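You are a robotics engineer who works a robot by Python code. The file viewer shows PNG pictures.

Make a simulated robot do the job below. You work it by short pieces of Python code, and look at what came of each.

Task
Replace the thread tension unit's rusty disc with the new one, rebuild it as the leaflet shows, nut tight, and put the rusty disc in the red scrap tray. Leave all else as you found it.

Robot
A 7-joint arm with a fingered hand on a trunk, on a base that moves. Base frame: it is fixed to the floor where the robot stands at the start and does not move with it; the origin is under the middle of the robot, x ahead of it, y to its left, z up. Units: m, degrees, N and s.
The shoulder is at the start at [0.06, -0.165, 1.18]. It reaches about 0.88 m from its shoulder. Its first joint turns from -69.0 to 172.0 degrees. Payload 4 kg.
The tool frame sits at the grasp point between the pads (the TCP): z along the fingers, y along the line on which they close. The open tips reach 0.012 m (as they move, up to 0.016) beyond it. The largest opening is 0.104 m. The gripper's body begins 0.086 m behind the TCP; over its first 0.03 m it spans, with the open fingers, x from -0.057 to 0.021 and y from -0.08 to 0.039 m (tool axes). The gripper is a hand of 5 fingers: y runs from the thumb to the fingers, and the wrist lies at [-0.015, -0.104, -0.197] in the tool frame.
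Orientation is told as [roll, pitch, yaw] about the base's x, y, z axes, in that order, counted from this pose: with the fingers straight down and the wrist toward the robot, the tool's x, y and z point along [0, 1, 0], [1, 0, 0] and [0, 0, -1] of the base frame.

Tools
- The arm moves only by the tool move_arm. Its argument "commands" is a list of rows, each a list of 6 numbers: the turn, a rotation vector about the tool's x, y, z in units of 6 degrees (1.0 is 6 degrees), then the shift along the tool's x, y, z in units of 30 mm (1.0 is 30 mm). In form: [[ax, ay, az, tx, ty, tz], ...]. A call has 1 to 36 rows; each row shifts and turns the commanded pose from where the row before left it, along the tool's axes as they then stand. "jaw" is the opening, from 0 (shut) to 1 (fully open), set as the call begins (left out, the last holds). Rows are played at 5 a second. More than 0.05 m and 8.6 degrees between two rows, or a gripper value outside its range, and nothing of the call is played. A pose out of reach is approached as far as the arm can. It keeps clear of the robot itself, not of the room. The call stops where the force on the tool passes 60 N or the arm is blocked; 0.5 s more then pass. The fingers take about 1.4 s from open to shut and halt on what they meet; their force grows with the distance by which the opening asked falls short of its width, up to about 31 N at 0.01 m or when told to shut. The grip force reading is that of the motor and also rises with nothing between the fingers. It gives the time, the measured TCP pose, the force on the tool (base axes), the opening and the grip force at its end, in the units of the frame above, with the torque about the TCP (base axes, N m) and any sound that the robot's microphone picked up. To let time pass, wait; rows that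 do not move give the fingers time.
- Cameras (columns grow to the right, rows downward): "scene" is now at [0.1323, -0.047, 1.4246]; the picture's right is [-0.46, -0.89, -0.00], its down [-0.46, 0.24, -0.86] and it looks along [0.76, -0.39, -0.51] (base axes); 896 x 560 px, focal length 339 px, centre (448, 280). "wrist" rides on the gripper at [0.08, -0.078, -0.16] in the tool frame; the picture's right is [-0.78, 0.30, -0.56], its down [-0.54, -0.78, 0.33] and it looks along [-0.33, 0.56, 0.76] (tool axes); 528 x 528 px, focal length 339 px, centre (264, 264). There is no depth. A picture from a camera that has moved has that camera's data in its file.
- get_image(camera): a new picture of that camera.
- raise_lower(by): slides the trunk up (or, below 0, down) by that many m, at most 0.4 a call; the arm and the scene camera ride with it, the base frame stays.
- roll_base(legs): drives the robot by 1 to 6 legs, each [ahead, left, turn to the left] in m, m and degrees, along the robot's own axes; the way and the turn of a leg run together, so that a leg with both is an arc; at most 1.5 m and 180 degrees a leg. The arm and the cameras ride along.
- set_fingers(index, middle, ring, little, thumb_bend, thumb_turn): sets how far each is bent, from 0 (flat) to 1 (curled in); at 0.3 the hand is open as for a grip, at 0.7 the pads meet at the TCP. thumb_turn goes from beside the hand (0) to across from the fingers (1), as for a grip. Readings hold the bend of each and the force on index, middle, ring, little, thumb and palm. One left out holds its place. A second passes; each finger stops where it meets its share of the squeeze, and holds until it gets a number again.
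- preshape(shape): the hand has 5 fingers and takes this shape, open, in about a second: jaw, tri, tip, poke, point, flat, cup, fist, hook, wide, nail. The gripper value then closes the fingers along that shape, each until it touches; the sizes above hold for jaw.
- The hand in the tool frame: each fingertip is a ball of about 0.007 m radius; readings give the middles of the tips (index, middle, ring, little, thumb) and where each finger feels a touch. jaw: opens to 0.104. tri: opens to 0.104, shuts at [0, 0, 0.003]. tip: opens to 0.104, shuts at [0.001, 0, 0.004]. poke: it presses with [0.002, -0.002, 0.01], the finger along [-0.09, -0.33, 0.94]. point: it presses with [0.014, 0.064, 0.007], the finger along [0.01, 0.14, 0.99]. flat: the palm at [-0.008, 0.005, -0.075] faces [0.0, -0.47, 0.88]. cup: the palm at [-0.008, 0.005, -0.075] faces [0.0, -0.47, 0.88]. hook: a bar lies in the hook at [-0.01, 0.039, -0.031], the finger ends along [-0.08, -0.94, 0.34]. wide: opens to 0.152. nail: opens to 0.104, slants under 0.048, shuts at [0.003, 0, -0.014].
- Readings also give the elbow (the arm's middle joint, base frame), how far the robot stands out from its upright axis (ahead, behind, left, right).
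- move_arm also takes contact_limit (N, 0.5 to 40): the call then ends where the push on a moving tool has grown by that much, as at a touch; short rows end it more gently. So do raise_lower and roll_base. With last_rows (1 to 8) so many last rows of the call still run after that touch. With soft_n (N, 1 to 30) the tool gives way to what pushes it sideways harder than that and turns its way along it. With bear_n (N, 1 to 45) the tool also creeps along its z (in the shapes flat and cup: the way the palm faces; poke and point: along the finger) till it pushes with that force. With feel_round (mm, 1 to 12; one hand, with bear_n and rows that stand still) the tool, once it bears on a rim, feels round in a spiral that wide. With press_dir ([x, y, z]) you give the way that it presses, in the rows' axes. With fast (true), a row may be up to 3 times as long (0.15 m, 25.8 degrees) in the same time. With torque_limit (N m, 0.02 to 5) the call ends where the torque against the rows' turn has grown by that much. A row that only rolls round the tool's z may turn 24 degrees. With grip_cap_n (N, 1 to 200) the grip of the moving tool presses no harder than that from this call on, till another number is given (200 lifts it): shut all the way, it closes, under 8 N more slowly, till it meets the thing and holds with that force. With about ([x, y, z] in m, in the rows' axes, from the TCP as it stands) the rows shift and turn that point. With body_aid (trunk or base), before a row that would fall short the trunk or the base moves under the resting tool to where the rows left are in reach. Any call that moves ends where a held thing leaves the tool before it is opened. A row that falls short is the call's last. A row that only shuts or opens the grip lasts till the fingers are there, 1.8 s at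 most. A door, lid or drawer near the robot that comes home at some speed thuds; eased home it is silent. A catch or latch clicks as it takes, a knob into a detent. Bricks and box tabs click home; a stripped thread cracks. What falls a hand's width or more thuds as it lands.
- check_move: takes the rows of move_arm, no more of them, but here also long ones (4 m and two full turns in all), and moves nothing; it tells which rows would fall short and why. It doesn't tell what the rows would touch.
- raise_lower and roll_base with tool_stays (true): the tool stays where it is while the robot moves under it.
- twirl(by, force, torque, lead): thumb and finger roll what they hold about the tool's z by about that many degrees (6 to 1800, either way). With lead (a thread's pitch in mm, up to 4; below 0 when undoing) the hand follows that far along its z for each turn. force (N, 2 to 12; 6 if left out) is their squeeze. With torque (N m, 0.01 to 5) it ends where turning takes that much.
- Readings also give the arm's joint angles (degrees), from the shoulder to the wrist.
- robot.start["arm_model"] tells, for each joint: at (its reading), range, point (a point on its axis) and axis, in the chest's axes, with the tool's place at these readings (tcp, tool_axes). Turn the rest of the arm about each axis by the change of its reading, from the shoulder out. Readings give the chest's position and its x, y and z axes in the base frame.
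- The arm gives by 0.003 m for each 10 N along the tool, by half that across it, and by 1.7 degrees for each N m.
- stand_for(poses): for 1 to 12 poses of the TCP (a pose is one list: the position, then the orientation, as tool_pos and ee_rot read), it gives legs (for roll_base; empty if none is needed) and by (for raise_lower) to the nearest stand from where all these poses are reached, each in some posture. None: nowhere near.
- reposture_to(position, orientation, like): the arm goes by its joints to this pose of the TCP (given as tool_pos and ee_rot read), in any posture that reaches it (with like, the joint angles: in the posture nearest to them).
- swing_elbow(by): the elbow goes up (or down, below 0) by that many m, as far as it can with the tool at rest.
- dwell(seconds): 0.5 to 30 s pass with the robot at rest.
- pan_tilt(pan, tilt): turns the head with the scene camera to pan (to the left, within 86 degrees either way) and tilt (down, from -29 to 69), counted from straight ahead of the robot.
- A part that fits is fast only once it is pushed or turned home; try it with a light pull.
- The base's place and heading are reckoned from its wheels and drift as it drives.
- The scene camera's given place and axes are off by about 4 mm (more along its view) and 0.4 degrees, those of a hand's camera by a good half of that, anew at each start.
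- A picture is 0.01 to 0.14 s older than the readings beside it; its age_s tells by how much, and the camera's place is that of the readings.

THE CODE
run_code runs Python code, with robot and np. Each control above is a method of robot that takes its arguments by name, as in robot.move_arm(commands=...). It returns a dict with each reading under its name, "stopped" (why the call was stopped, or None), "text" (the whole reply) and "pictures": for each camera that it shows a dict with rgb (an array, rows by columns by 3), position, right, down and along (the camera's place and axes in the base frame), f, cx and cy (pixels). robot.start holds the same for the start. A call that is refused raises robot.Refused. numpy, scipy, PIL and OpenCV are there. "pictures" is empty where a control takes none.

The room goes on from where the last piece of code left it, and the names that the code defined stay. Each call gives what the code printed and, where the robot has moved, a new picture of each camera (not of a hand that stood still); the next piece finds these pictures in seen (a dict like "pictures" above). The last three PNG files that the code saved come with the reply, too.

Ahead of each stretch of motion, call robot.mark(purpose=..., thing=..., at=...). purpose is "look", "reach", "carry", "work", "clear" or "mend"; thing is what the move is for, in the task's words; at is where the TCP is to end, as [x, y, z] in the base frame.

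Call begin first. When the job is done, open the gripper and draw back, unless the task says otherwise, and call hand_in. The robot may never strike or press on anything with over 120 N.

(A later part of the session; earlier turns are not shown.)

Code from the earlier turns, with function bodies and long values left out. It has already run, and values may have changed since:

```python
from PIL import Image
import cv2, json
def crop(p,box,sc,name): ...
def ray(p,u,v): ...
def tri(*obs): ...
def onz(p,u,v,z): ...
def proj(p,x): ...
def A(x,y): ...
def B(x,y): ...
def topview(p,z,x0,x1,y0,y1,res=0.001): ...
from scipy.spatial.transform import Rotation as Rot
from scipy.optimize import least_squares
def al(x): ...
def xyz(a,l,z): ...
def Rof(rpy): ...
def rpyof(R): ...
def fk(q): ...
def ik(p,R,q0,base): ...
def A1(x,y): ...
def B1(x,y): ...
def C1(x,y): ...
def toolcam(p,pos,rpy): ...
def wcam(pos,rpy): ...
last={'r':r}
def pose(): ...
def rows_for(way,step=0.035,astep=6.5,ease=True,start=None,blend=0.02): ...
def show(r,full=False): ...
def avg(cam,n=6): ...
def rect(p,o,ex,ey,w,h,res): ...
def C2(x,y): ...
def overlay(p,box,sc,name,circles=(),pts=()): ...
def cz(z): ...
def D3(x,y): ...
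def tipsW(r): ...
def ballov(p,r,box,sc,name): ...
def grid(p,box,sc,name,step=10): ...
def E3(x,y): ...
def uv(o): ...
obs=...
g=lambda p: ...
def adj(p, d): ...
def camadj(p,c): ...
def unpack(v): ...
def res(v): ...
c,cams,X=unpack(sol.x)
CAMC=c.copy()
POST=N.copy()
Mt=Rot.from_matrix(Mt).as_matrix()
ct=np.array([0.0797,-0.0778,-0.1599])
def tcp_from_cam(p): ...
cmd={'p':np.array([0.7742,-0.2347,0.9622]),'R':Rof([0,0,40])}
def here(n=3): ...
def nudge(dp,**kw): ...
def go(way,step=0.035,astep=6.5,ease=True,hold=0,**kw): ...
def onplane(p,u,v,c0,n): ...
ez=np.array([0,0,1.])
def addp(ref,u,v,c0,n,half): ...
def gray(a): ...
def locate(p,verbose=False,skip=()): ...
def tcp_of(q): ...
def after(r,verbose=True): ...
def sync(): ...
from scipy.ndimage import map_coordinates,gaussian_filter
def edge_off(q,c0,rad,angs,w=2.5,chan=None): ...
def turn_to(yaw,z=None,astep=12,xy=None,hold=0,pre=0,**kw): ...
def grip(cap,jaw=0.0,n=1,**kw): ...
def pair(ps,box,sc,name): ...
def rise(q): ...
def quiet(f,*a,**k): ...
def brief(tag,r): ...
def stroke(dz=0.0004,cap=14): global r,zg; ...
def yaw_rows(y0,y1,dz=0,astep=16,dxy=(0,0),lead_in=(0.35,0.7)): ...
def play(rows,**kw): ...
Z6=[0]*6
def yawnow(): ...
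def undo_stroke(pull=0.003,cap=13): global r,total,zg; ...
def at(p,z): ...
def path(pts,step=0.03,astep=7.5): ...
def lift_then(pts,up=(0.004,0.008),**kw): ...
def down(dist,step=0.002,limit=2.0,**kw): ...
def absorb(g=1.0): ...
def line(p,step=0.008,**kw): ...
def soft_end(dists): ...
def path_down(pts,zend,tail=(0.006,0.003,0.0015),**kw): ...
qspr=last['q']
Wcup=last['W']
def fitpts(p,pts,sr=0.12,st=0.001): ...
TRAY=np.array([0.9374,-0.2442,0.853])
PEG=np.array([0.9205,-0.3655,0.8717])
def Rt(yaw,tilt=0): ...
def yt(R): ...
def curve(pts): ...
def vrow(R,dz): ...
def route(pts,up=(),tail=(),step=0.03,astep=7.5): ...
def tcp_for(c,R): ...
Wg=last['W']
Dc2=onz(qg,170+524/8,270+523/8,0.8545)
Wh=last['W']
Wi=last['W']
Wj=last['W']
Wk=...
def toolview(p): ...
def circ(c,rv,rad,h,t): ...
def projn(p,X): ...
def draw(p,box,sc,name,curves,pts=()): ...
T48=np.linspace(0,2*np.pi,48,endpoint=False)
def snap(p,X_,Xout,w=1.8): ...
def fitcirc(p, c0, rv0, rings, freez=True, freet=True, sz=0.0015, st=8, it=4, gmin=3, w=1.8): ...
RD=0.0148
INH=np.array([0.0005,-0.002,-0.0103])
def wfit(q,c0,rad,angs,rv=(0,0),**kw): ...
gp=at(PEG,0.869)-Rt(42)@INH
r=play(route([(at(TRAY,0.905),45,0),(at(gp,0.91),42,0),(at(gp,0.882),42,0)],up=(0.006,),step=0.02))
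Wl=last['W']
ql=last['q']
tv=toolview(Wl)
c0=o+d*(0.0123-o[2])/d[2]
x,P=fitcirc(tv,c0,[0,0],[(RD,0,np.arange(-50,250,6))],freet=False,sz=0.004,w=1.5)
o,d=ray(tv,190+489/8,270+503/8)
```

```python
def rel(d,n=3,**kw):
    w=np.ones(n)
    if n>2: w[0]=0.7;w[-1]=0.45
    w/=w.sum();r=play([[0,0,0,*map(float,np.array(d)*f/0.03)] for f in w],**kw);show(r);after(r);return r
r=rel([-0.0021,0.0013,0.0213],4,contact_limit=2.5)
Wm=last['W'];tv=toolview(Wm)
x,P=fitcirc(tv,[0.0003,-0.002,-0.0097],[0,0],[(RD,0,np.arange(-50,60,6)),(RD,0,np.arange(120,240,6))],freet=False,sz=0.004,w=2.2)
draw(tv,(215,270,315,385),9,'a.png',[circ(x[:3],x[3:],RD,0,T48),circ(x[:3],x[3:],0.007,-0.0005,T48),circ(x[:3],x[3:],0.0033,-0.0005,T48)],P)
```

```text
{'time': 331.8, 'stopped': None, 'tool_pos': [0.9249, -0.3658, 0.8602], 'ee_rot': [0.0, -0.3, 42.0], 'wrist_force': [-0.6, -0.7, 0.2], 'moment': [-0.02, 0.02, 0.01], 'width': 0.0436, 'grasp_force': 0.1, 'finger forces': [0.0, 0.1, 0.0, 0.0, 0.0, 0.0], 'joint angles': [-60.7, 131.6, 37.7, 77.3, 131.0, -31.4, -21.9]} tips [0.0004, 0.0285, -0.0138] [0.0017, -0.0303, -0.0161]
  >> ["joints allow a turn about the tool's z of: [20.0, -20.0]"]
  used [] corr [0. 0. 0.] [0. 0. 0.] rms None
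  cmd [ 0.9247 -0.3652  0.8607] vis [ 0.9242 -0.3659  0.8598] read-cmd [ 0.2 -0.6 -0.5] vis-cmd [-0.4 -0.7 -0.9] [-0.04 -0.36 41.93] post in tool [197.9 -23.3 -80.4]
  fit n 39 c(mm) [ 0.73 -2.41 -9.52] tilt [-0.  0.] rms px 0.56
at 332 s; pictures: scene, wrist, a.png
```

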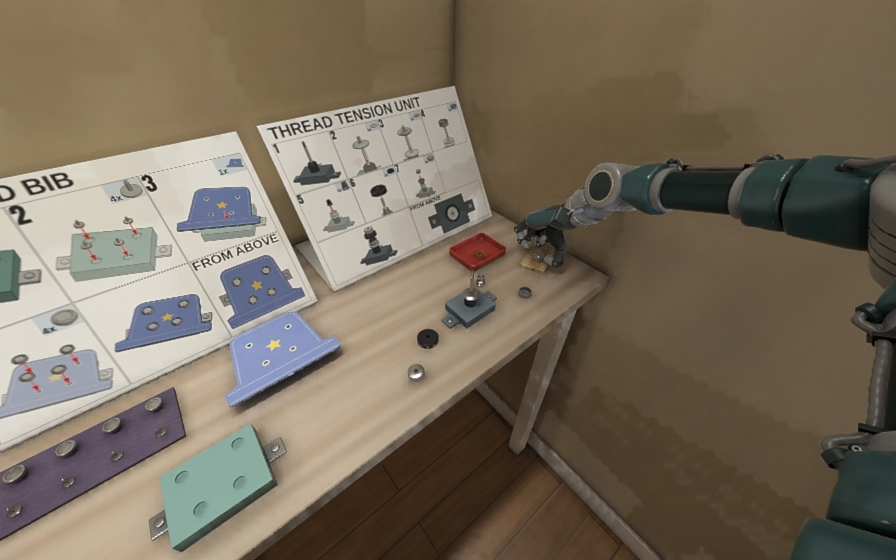

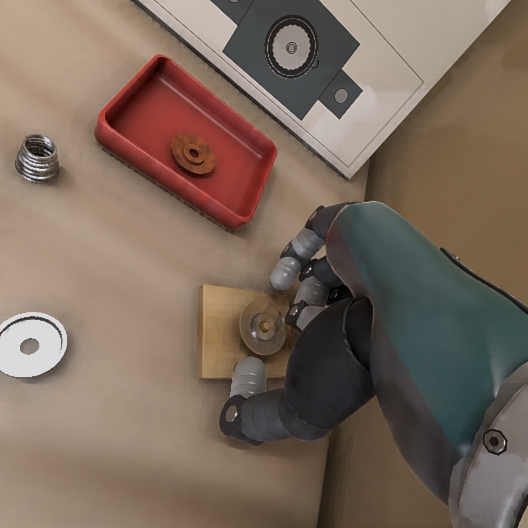

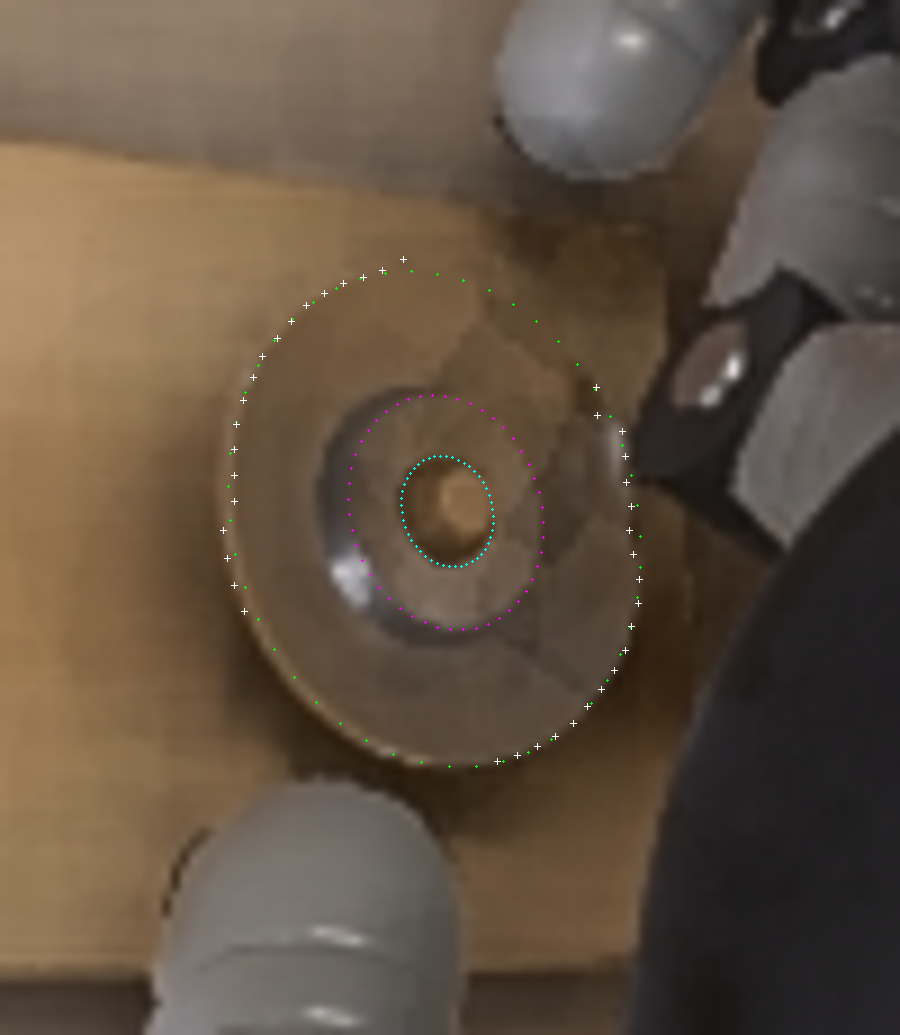

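```python
robot.mark(purpose="carry",thing="new disc (lift off its stand)",at=(cmd['p']+[0,0,0.012]).tolist())
r=play([Z6],jaw=0.0,grip_cap_n=4);show(r);after(r)
Wn0=last['W'];pair([Wi,Wn0],(215,270,315,380),8,'a.png')
```

```text
{'time': 333.5, 'stopped': None, 'tool_pos': [0.9243, -0.3661, 0.8629], 'ee_rot': [0.1, -0.4, 41.9], 'wrist_force': [-1.4, -0.4, 2.7], 'moment': [-0.02, 0.03, -0.02], 'width': 0.0226, 'grasp_force': 4.4, 'finger forces': [6.7, 0.0, 0.0, 0.0, 7.8, 0.1], 'joint angles': [-60.7, 131.7, 37.8, 77.2, 131.0, -31.5, -21.9]} tips [0.0028, 0.0173, -0.0141] [0.0028, -0.0212, -0.0157]
  >> ['mean force: [-0.13, -0.1, 0.93]', 'touch: [[-0.0003, 0.0132, -0.0086], -, -, -, [0.0017, -0.0162, -0.009]]', "joints allow a turn about the tool's z of: [20.0, -20.0]"]
  used [] corr [0. 0. 0.] [0. 0. 0.] rms None
  cmd [ 0.9247 -0.3652  0.8607] vis [ 0.9232 -0.3656  0.8612] read-cmd [-0.4 -0.9  2.2] vis-cmd [-1.5 -0.3  0.5] [ 0.03 -0.27 41.92] post in tool [197.1 -23.  -78.7]
at 334 s; pictures: scene, wrist, a.png
```

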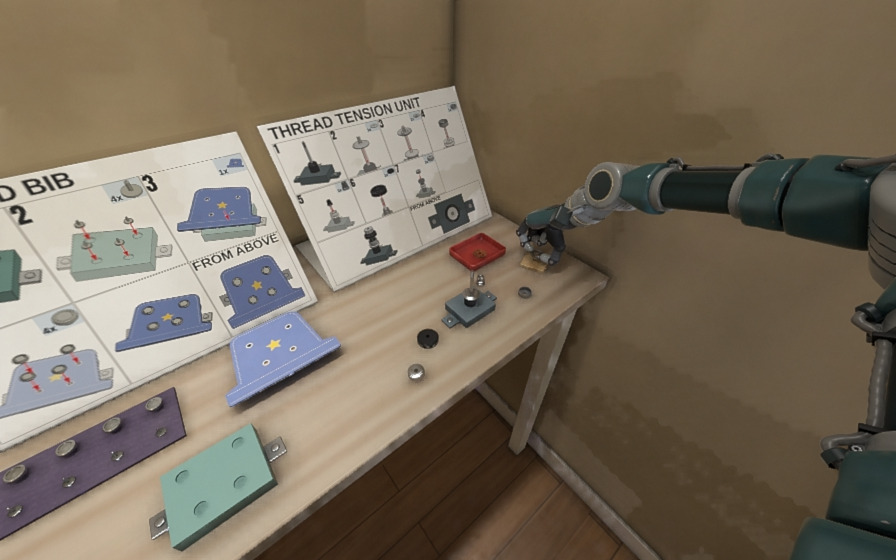

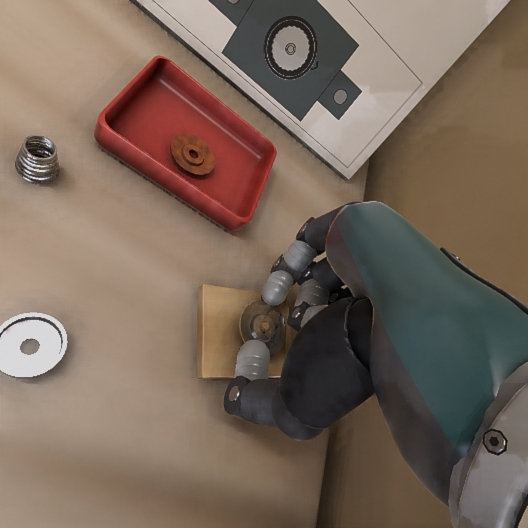

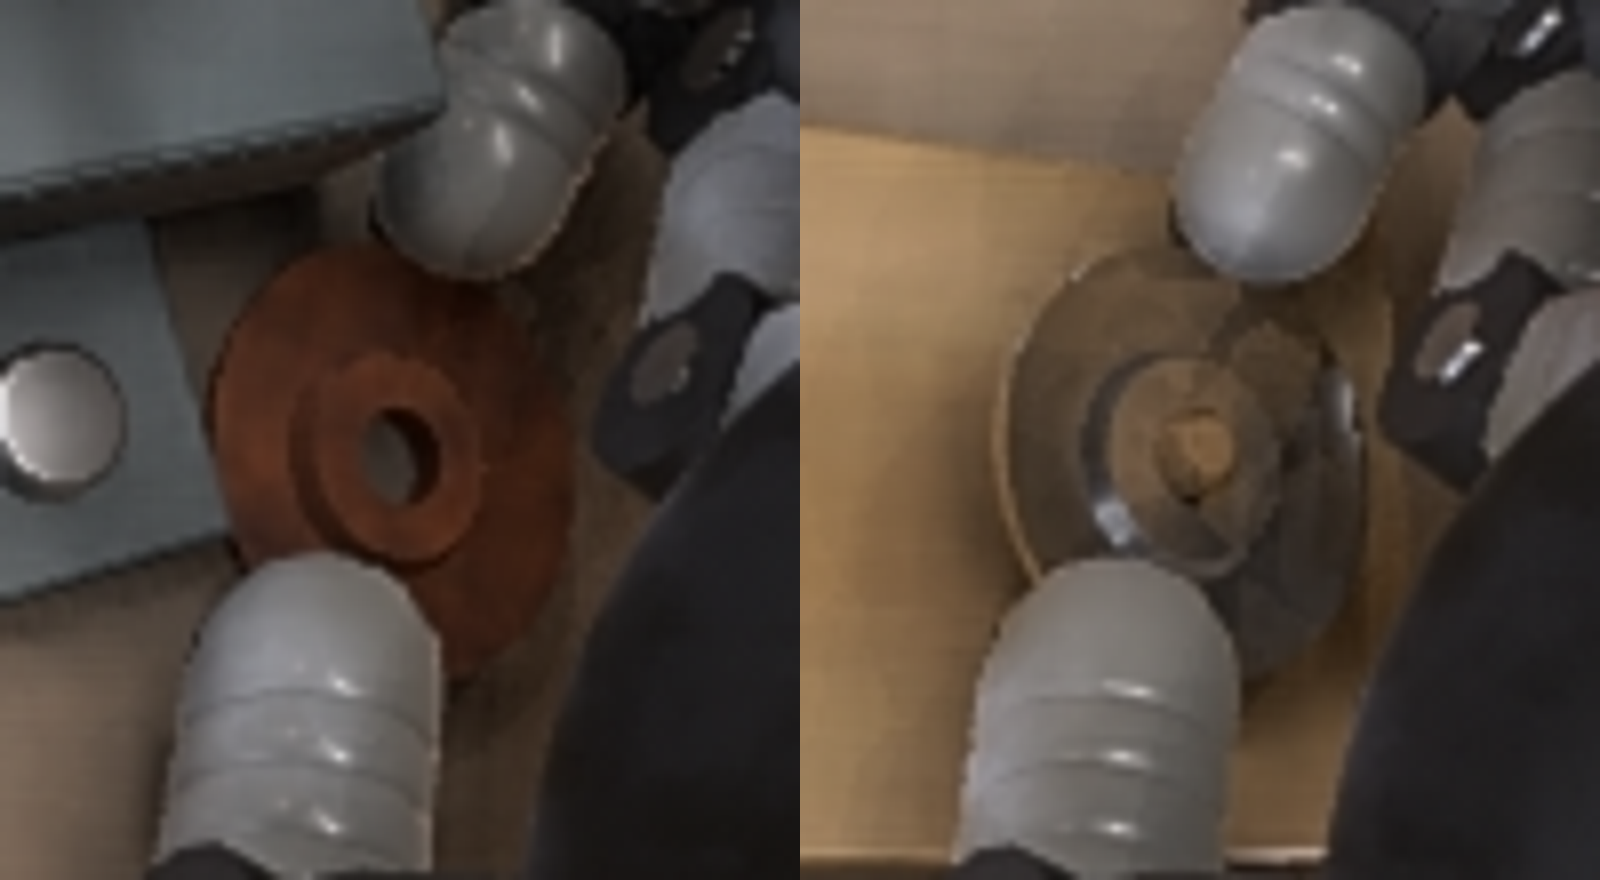

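```python
R_=cmd['R']
r=play([vrow(R_,0.003),vrow(R_,0.005),vrow(R_,0.006)]);show(r)
if not r['stopped'] and min(r['finger forces'][0],r['finger forces'][4])>2.5 and r['width']>0.018:
    Rd=Rt(40,5.5);hv=at(POST,0.954)-Rd@np.array([-0.0003,-0.0023,-0.0087]);print(hv)
    robot.mark(purpose="carry",thing="new disc (onto the post)",at=at(hv,0.908).tolist())
    r=play(route([(at(PEG+0.15*(POST-PEG),0.965),42,1),(at(hv,0.975),40,5.5),(hv,40,5.5)],tail=(0.004,0.002),step=0.024));show(r);after(r)
    Wn1=last['W'];tv=toolview(Wn1)
    x,P=fitcirc(tv,[-0.0003,-0.0023,-0.0087],[0,-5.5],[(RD,0,np.arange(-35,60,6)),(RD,0,np.arange(115,250,6))],w=2.0)
    draw(tv,(215,285,305,375),11,'a.png',[circ(x[:3],x[3:],RD,0,T48),circ(x[:3],x[3:],0.007,-0.0005,T48),circ(x[:3],x[3:],0.0033,-0.0005,T48)],P)
```

```text
{'time': 334.6, 'stopped': None, 'tool_pos': [0.9253, -0.3653, 0.8756], 'ee_rot': [0.1, -0.4, 41.9], 'wrist_force': [0.4, 0.4, -0.3], 'moment': [0.0, 0.03, 0.04], 'width': 0.0224, 'grasp_force': 3.7, 'finger forces': [5.7, 0.1, 0.0, 0.0, 6.4, 0.0], 'joint angles': [-59.1, 131.6, 37.8, 77.3, 130.9, -33.0, -21.3]} tips [0.0028, 0.0173, -0.0141] [0.0028, -0.0212, -0.0157]
  >> ['touch: [[-0.0002, 0.0134, -0.0092], -, -, -, [0.0017, -0.016, -0.0079]]', "joints allow a turn about the tool's z of: [20.0, -30.0]"]
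[ 0.7753 -0.2322  0.9454]
{'time': 338.0, 'stopped': None, 'tool_pos': [0.7743, -0.2334, 0.9447], 'ee_rot': [5.3, 0.0, 40.1], 'wrist_force': [-0.6, 0.4, -0.1], 'moment': [-0.01, 0.03, 0.03], 'width': 0.0222, 'grasp_force': 4.3, 'finger forces': [6.3, 0.0, 0.0, 0.1, 6.7, 0.0], 'joint angles': [-39.3, 136.8, 34.6, 110.1, 106.2, -30.1, 29.3]} tips [0.0021, 0.0179, -0.0136] [0.0013, -0.0198, -0.0145]
  >> ['touch: [[0.0, 0.0125, -0.008], -, -, -, [-0.0001, -0.0146, -0.0099]]', "joints allow a turn about the tool's z of: [80.0, -100.0]"]
  used [0, 1, 2, 3, 4, 5, 6, 7, 8, 9, 10, 11, 12, 13, 14, 15, 16, 18] corr [ 0.12  0.05 -0.01] [-0.8  0.4  0.3] rms 0.1287952255583138
  cmd [ 0.7753 -0.2322  0.9454] vis [ 0.775  -0.2327  0.9444] read-cmd [-1.  -1.2 -0.7] vis-cmd [-0.2 -0.5 -1. ] [ 5.49 -0.13 40.07] post in tool [-1.3 -1.8  4.3]
  fit n 38 c(mm) [-1.24 -1.3  -8.35] tilt [ 2.8 -5.9] rms px 0.32
at 338 s; pictures: scene, wrist, a.png
```

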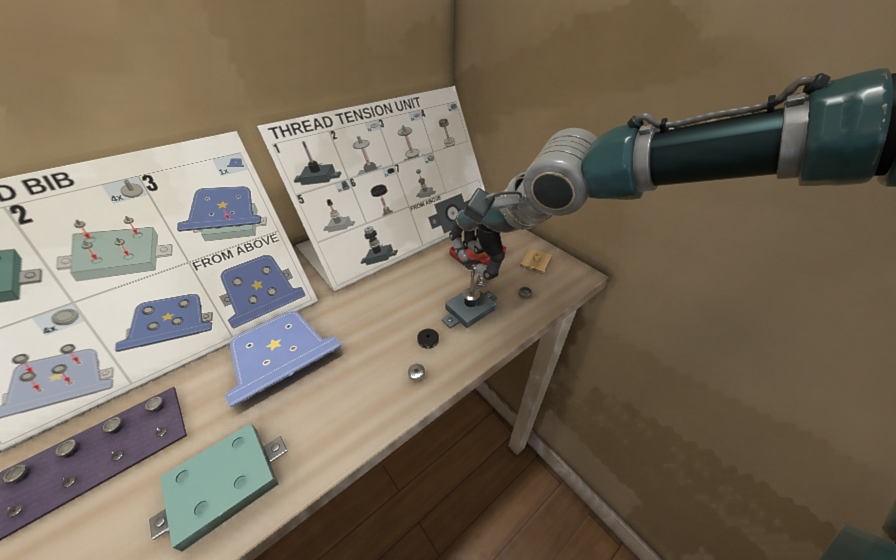

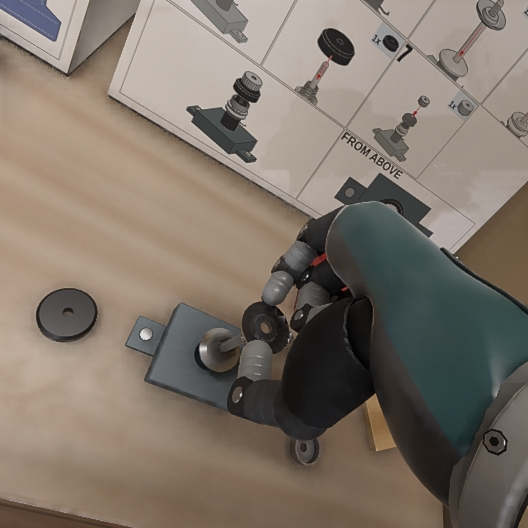

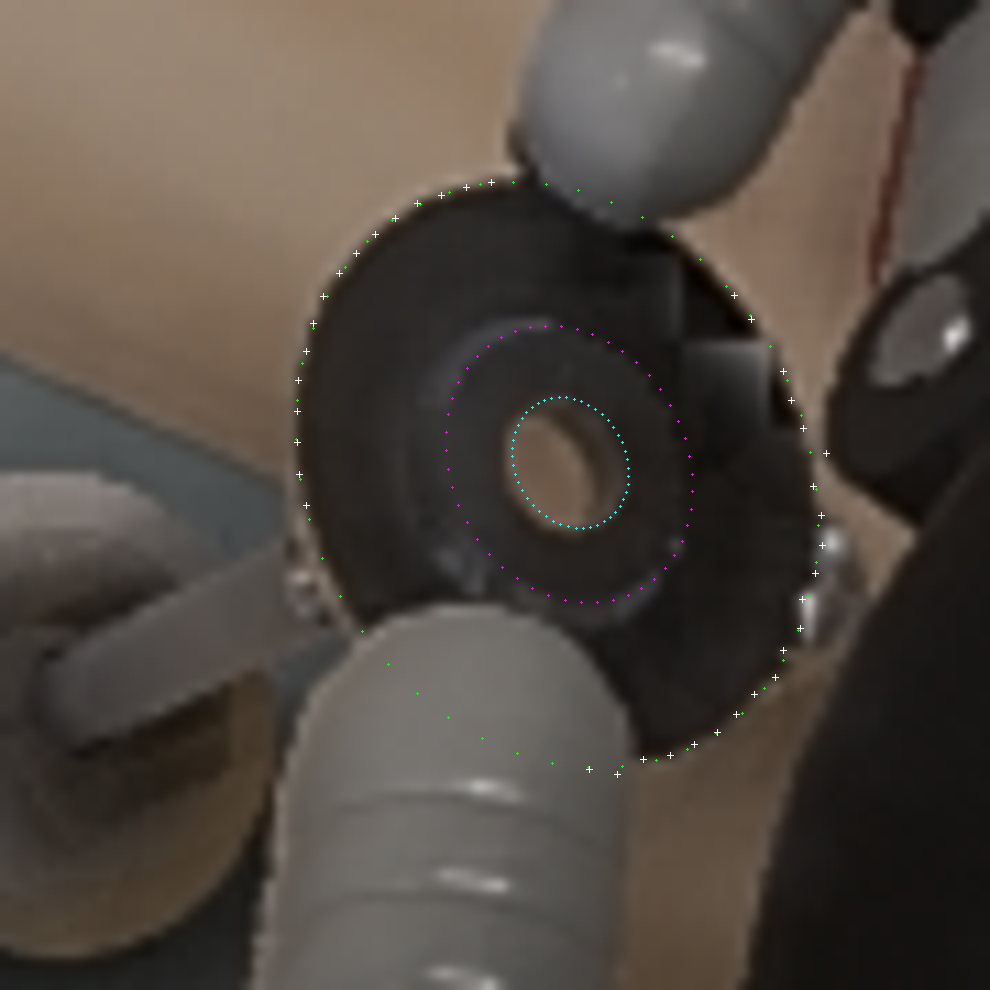

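```python
HOLE=x[:3].copy()
def off(h): 
    w=last['p']+last['R']@h;e=w-POST;print('  hole - post tip (mm)',(e*1000).round(2));return e
e=off(HOLE)
axis=last['R']@Rot.from_rotvec([np.radians(x[3]),np.radians(x[4]),0]).as_matrix()@ez;print('axis',axis)
def wrel(dw,n=3,**kw): return rel(cmd['R'].T@np.array(dw),n,**kw)
r=wrel([-e[0]*0.8,-e[1]*0.8,-(e[2]-0.0055)],3,contact_limit=1.5)
def lookdisc(name='a.png'):
    global x
    tv=toolview(last['W'])
    x,P=fitcirc(tv,x[:3],x[3:],[(RD,0,np.arange(-35,60,6)),(RD,0,np.arange(115,250,6))],w=1.5)
    pt=last['R'].T@(POST-last['p'])
    draw(tv,(225,295,300,365),13,name,[circ(x[:3],x[3:],RD,0,T48),circ(x[:3],x[3:],0.0033,0,T48),circ(x[:3],x[3:],0.0033,0.004,T48),circ(pt,[0,-5.5],0.0021,0,T48)])
lookdisc();e=off(x[:3])
```

```text
hole - post tip (mm) [ 1.11 -0.56 12.63]
axis [-0.0304 -0.0357 -0.9989]
{'time': 339.0, 'stopped': None, 'tool_pos': [0.7739, -0.2329, 0.9377], 'ee_rot': [5.4, 0.0, 40.1], 'wrist_force': [0.4, 0.0, 0.5], 'moment': [-0.01, 0.02, 0.02], 'width': 0.0221, 'grasp_force': 4.4, 'finger forces': [6.8, 0.0, 0.1, 0.0, 6.8, 0.0], 'joint angles': [-40.3, 136.4, 34.8, 110.6, 103.9, -29.8, 30.9]} tips [0.0031, 0.0169, -0.013] [0.0013, -0.0209, -0.0145]
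  >> ['touch: [[0.0001, 0.0132, -0.0079], -, -, -, [-0.0003, -0.0152, -0.0089]]', "joints allow a turn about the tool's z of: [80.0, -100.0]"]
  used [0, 1, 2, 3, 4, 5, 6, 7, 8, 9, 10, 11, 12, 13, 14, 15, 16, 18] corr [ 0.17  0.09 -0.06] [-0.1  1.1 -0.2] rms 0.1659099546186281
  cmd [ 0.7744 -0.2318  0.9382] vis [ 0.7738 -0.2326  0.9376] read-cmd [-0.5 -1.1 -0.5] vis-cmd [-0.6 -0.9 -0.6] [ 5.52  0.   40.04] post in tool [-1.5 -0.9 -2.5]
  fit n 36 c(mm) [-1.02 -1.75 -8.3 ] tilt [ 1.6 -5.5] rms px 0.18
  hole - post tip (mm) [-0.58 -0.6   5.85]
at 339 s; pictures: scene, wrist, a.png
```

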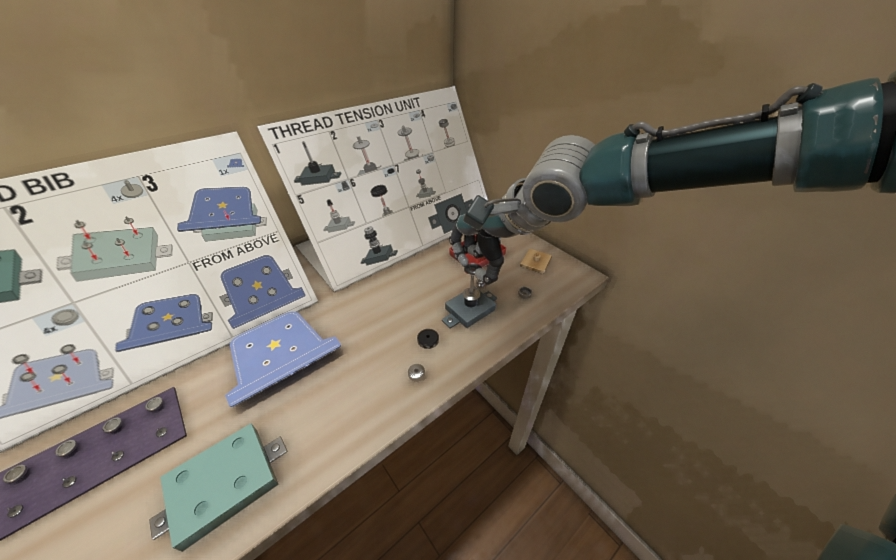

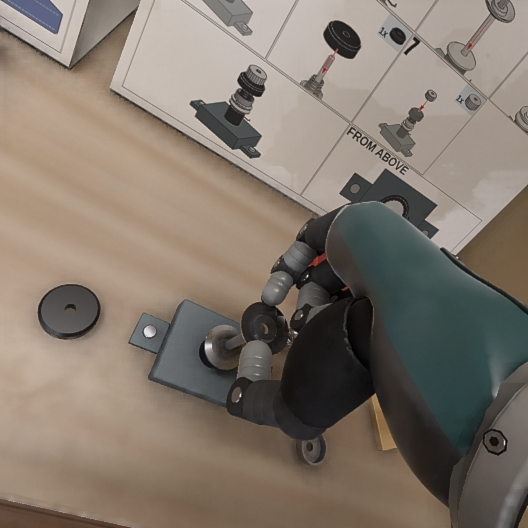

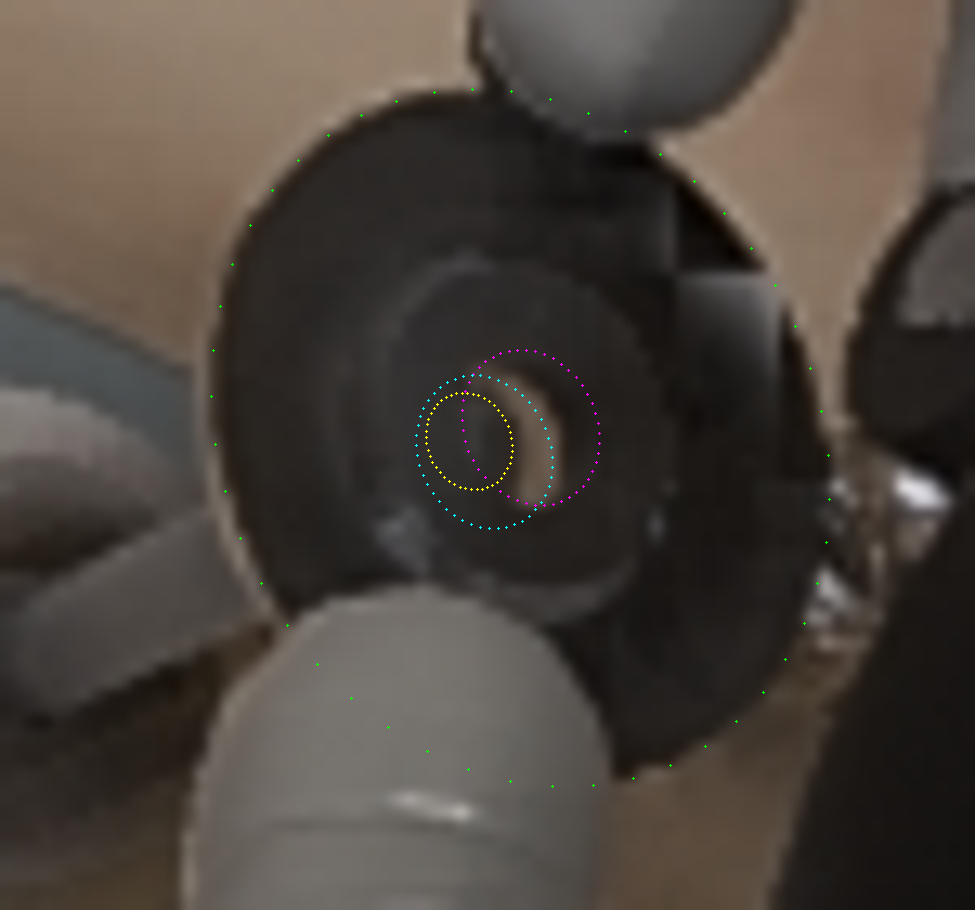

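```python
R_=cmd['R']
rows=[[0,0,0,*map(float,R_.T@np.array([0.0004,0.0004,-0.0012])/0.03)]]+[vrow(R_,-0.002)]*5
r=play(rows,contact_limit=2.0);show(r);after(r)
lookdisc();e=off(x[:3])
```

```text
{'time': 340.7, 'stopped': None, 'tool_pos': [0.7747, -0.2331, 0.9268], 'ee_rot': [5.4, 0.0, 40.1], 'wrist_force': [0.0, 0.0, -0.1], 'moment': [0.0, -0.01, 0.03], 'width': 0.0221, 'grasp_force': 4.0, 'finger forces': [6.8, 0.0, 0.0, 0.0, 7.0, 0.1], 'joint angles': [-41.9, 136.4, 34.8, 110.8, 101.3, -28.7, 32.8]} tips [0.0031, 0.0169, -0.013] [0.0013, -0.0209, -0.0145]
  >> ['touch: [[-0.0002, 0.0124, -0.0082], -, -, -, [-0.0005, -0.0144, -0.0091]]', "joints allow a turn about the tool's z of: [80.0, -100.0]"]
  used [0, 1, 2, 3, 4, 5, 6, 7, 8, 9, 10, 11, 12, 13, 14, 16, 18] corr [ 0.14  0.06 -0.  ] [ 1.1 -0.1  0.9] rms 0.13821840306950625
  cmd [ 0.7748 -0.2314  0.927 ] vis [ 0.7748 -0.2321  0.9263] read-cmd [-0.1 -1.7 -0.2] vis-cmd [ 0.  -0.7 -0.8] [ 5.5  -0.1  40.05] post in tool [ -0.2  -2.  -13.7]
  fit n 35 c(mm) [-1.07 -1.71 -8.2 ] tilt [ 1.1 -5.3] rms px 0.22
  hole - post tip (mm) [ 0.46 -0.04 -5.61]
at 341 s; pictures: scene, wrist, a.png
```

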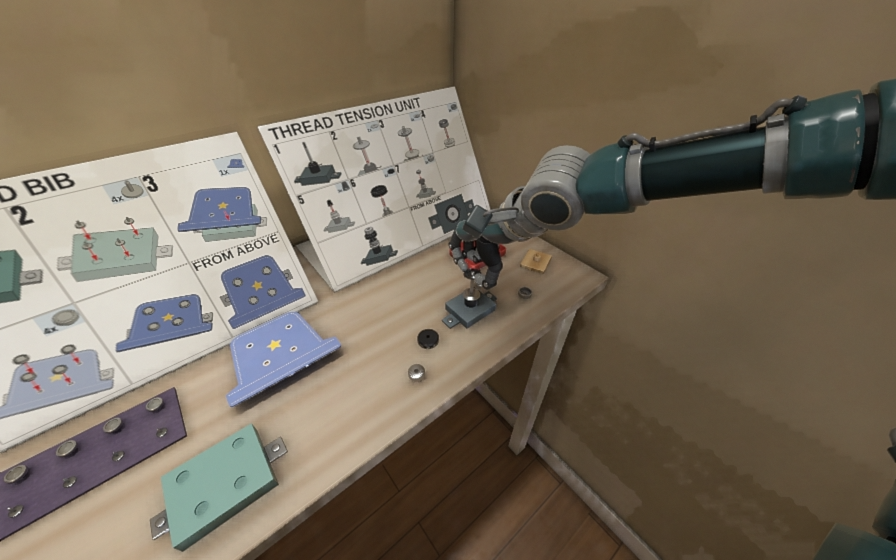

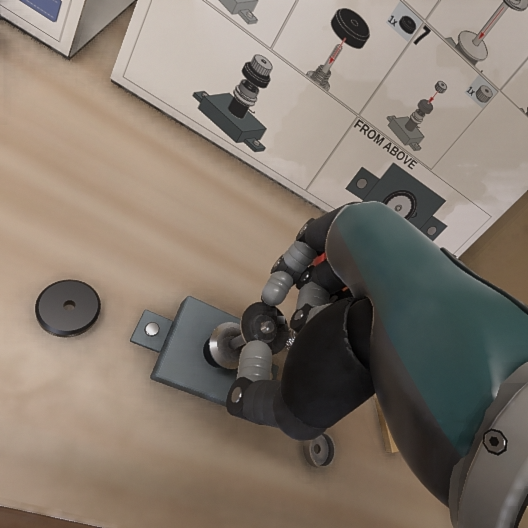

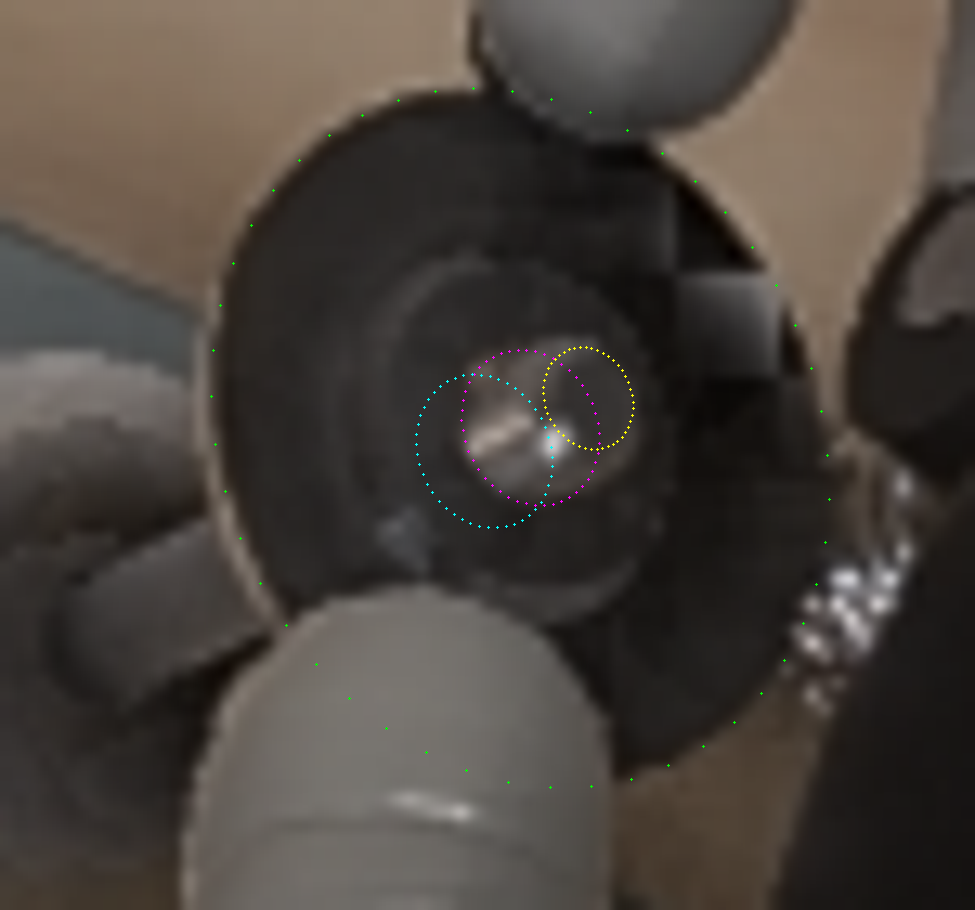

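```python
rows=[[0,0,0,*map(float,R_.T@np.array([-0.0002,0,-0.003])/0.03)]]+[vrow(R_,-0.005)]*2+[vrow(R_,-0.004),vrow(R_,-0.003),vrow(R_,-0.0015)]
r=play(rows,contact_limit=2.0);show(r);after(r)
if r['stopped']: cmd['p'][2]=(last['p'][2]+r['tool_pos'][2])/2
crop(last['W'],(190,270,320,390),8,'a.png')
```

```text
{'time': 342.3, 'stopped': None, 'tool_pos': [0.7752, -0.2327, 0.9053], 'ee_rot': [5.4, 0.1, 40.1], 'wrist_force': [0.6, 0.4, 0.0], 'moment': [0.01, -0.02, 0.0], 'width': 0.0208, 'grasp_force': 4.0, 'finger forces': [6.8, 0.4, 0.1, 0.1, 6.0, 0.0], 'joint angles': [-43.7, 137.4, 33.0, 111.0, 97.5, -25.5, 35.9]} tips [0.0031, 0.0169, -0.013] [0.0018, -0.0211, -0.0136]
  >> ['touch: [[-0.0005, 0.0123, -0.0085], [-0.0022, -0.002, -0.037], -, -, [0.0016, -0.0163, -0.0077]]', "joints allow a turn about the tool's z of: [80.0, -90.0]"]
  used [0, 1, 2, 3, 4, 5, 6, 7, 9, 10, 11, 12, 13, 14, 18] corr [0.17 0.14 0.12] [0.4 0.  0.5] rms 0.1580863284906029
  cmd [ 0.7746 -0.2314  0.9055] vis [ 0.7751 -0.2321  0.9046] read-cmd [ 0.6 -1.3 -0.2] vis-cmd [ 0.5 -0.7 -1. ] [ 5.53 -0.05 40.09] post in tool [  2.1  -2.2 -35.3]
at 342 s; pictures: scene, wrist, a.png
```

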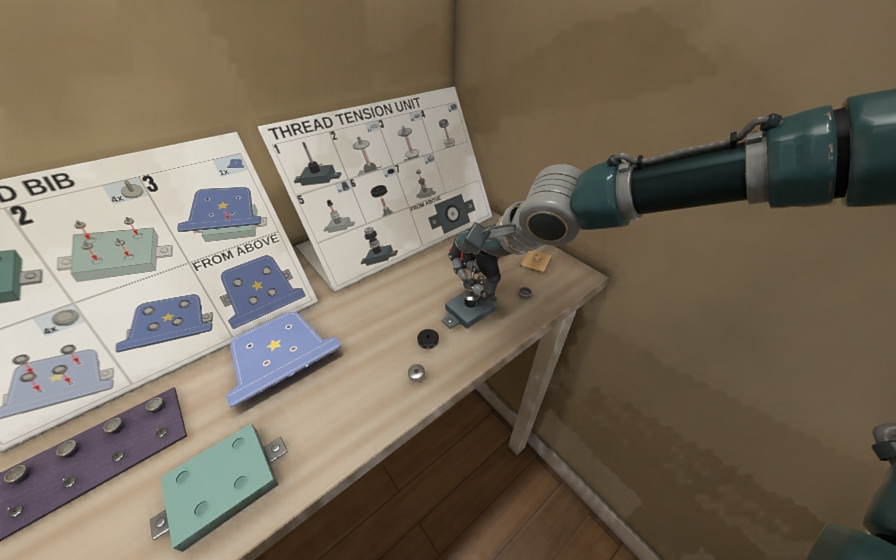

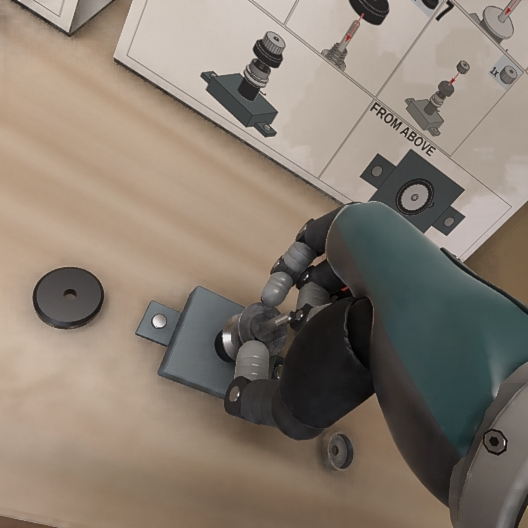

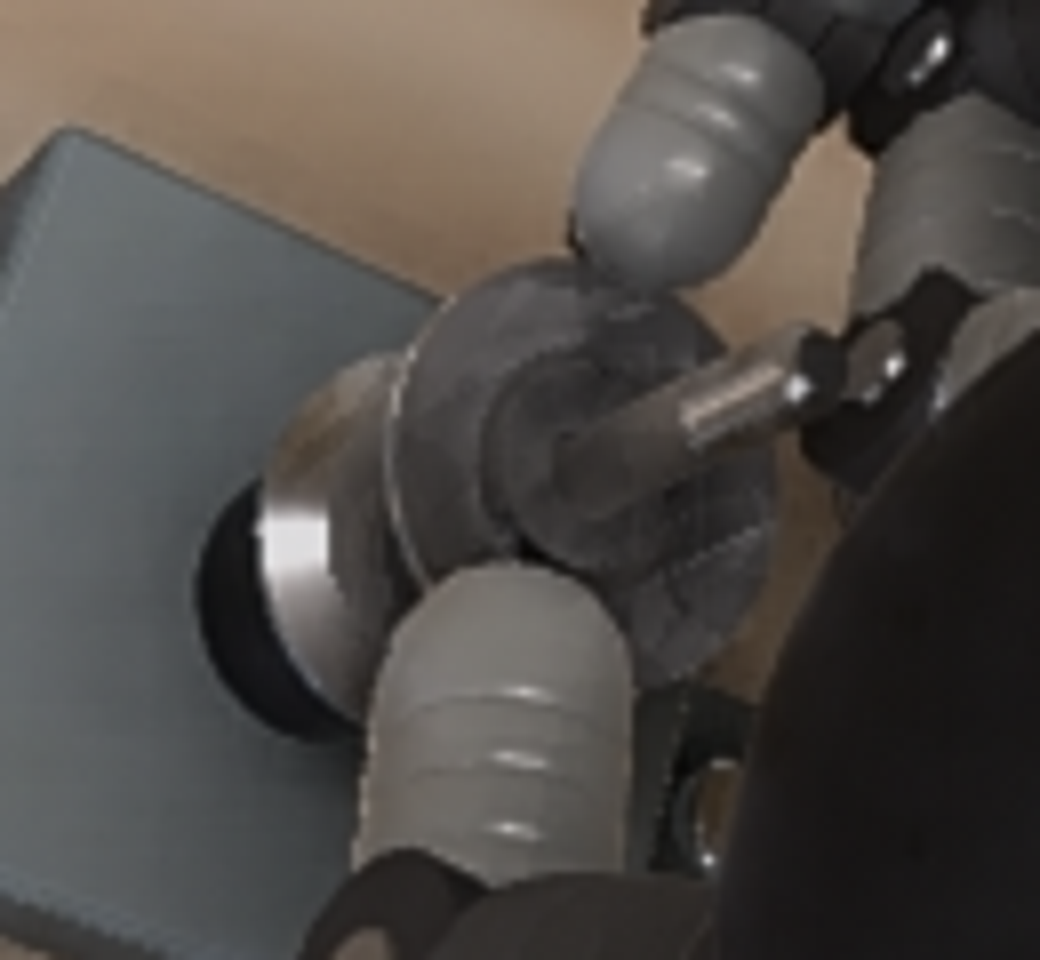

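```python
robot.mark(purpose="clear",thing="new disc (let go on the post)",at=cmd['p'].tolist())
r=play([Z6],jaw=0.41);show(r);after(r)
Wo=last['W'];qo=last['q']
overlay(qo,(190,280,300,380),10,'a.png',[(cz(0.9399),0.0021),(cz(0.895),0.015),(cz(0.889),0.015),(cz(0.8668),0.011)])
```

```text
{'time': 343.8, 'stopped': None, 'tool_pos': [0.7753, -0.2325, 0.9055], 'ee_rot': [5.3, 0.0, 40.1], 'wrist_force': [0.3, 0.6, -0.3], 'moment': [0.0, -0.02, 0.02], 'width': 0.0435, 'grasp_force': 0.1, 'finger forces': [0.0, 0.0, 0.0, 0.0, 0.0, 0.0], 'joint angles': [-43.7, 137.4, 33.0, 111.0, 97.5, -25.5, 35.9]} tips [0.0008, 0.0284, -0.0131] [0.0012, -0.0295, -0.0151]
  >> ['mean force: [0.37, -0.15, 0.04]', "joints allow a turn about the tool's z of: [80.0, -90.0]"]
  used [0, 1, 2, 3, 4, 5, 6, 7, 9, 10, 11, 12, 13, 14, 18] corr [0.16 0.13 0.11] [0.4 0.1 0.3] rms 0.15547788180792424
  cmd [ 0.7746 -0.2314  0.9055] vis [ 0.7752 -0.2318  0.9047] read-cmd [ 0.7 -1.1 -0. ] vis-cmd [ 0.6 -0.5 -0.9] [ 5.5  -0.09 40.07] post in tool [  1.9  -2.4 -35.3]
at 344 s; pictures: scene, wrist, a.png
```

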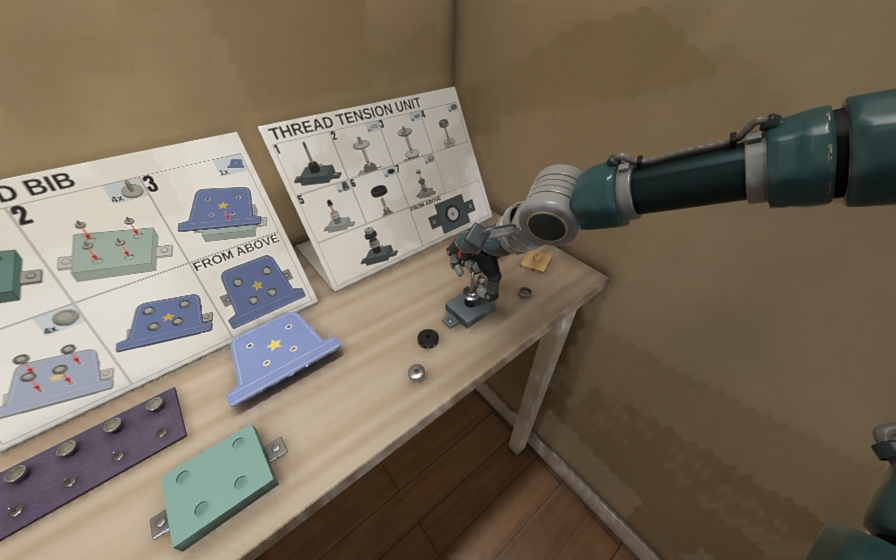

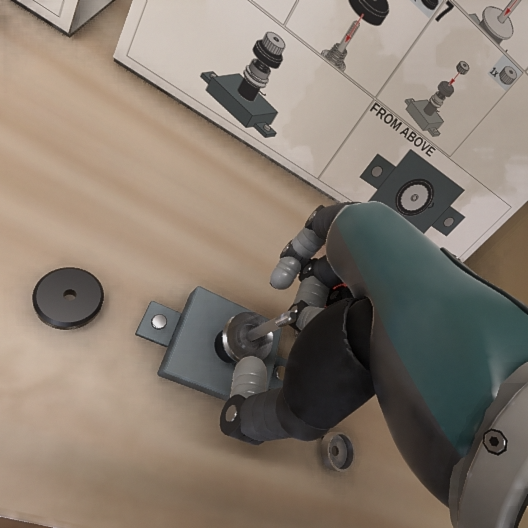

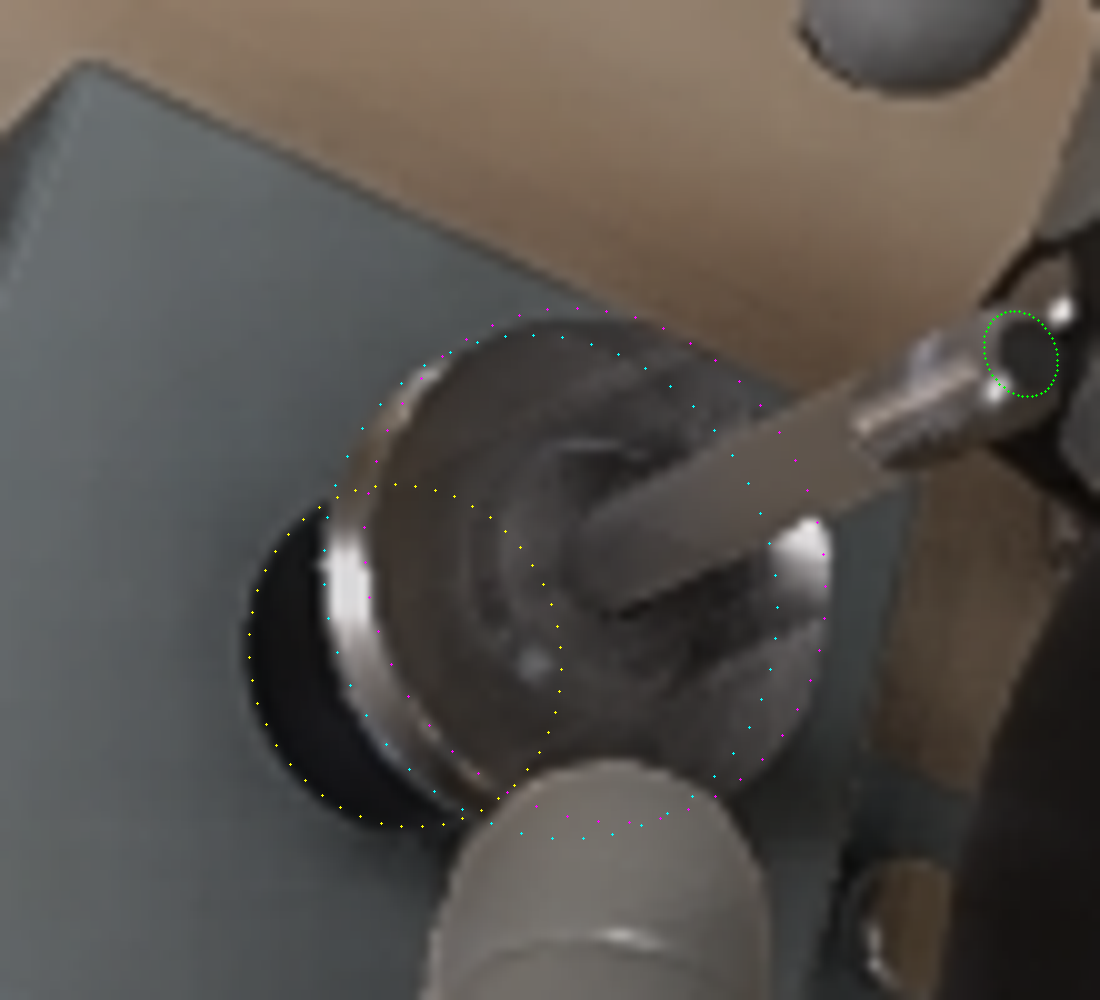

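```python
ZTAB=0.850
tv=toolview(Wcup)
o,d=ray(tv,200+462/9,280+453/9);c0=o+d*(0.0046-o[2])/d[2]
xc,P=fitcirc(tv,c0,[0,0],[(0.0119,0,np.arange(0,360,8))],freet=False,freez=False,w=1.2)
draw(tv,(220,300,280,360),14,'b.png',[circ(xc[:3],xc[3:],0.0119,0,T48),circ(xc[:3],xc[3:],0.0119,0.008,T48),circ(xc[:3],xc[3:],0.0033,0.0065,T48)])
CUP=np.array([0.8238,-0.3353,0.8624])+Rt(39.6)@xc[:3];print(CUP)
NL=np.array([0.001,-0.0018,0])
gp=at(CUP,0.868)-Rt(25)@NL
robot.mark(purpose="reach",thing="spring cup",at=at(gp,0.844).tolist())
absorb(0.5)
r=play(route([(at(POST,0.965),40,4),(at(gp,0.965),27,0),(gp,25,0)],up=(0.006,0.014),tail=(0.006,0.003)),jaw=0.35);show(r);after(r)
tv=toolview(last['W'])
c0=last['R'].T@(at(CUP,0.858)-last['p']);c0[2]=(last['p'][2]+r['tool_pos'][2]+0.868)/3-0.858
xc,P=fitcirc(tv,c0,[0,0],[(0.0119,0,np.arange(-50,240,8))],freet=False,freez=False,w=2.0)
draw(tv,(205,275,305,385),9,'a.png',[circ(xc[:3],xc[3:],0.0119,0,T48),circ(xc[:3],xc[3:],0.0119,0.008,T48),circ(xc[:3],xc[3:],0.0033,0.0065,T48)])
```

```text
fit n 38 c(mm) [ 0.37 -1.88  4.6 ] tilt [0. 0.] rms px 0.55
[ 0.8221 -0.3362  0.8578]
{'time': 346.8, 'stopped': None, 'tool_pos': [0.8252, -0.3366, 0.8673], 'ee_rot': [0.1, -0.2, 24.9], 'wrist_force': [0.2, 0.2, 0.4], 'moment': [-0.03, -0.01, 0.03], 'width': 0.0355, 'grasp_force': 0.0, 'finger forces': [0.0, 0.0, 0.0, 0.0, 0.0, 0.0], 'joint angles': [-42.5, 131.8, 23.1, 108.3, 79.0, -27.2, 52.2]} tips [0.0017, 0.0256, -0.0143] [0.0025, -0.0263, -0.0151]
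  >> ["joints allow a turn about the tool's z of: [100.0, 0.0]"]
  used [] corr [0. 0. 0.] [0. 0. 0.] rms None
  cmd [ 0.8242 -0.3364  0.868 ] vis [ 0.8251 -0.337   0.8673] read-cmd [ 1.  -0.2 -0.7] vis-cmd [ 0.9 -0.7 -0.7] [ 0.12 -0.07 24.91] post in tool [114.5  -2.9 -72.4]
  fit n 36 c(mm) [ 2.14 -2.71  9.54] tilt [0. 0.] rms px 0.95
at 347 s; pictures: scene, wrist, b.png, a.png
```

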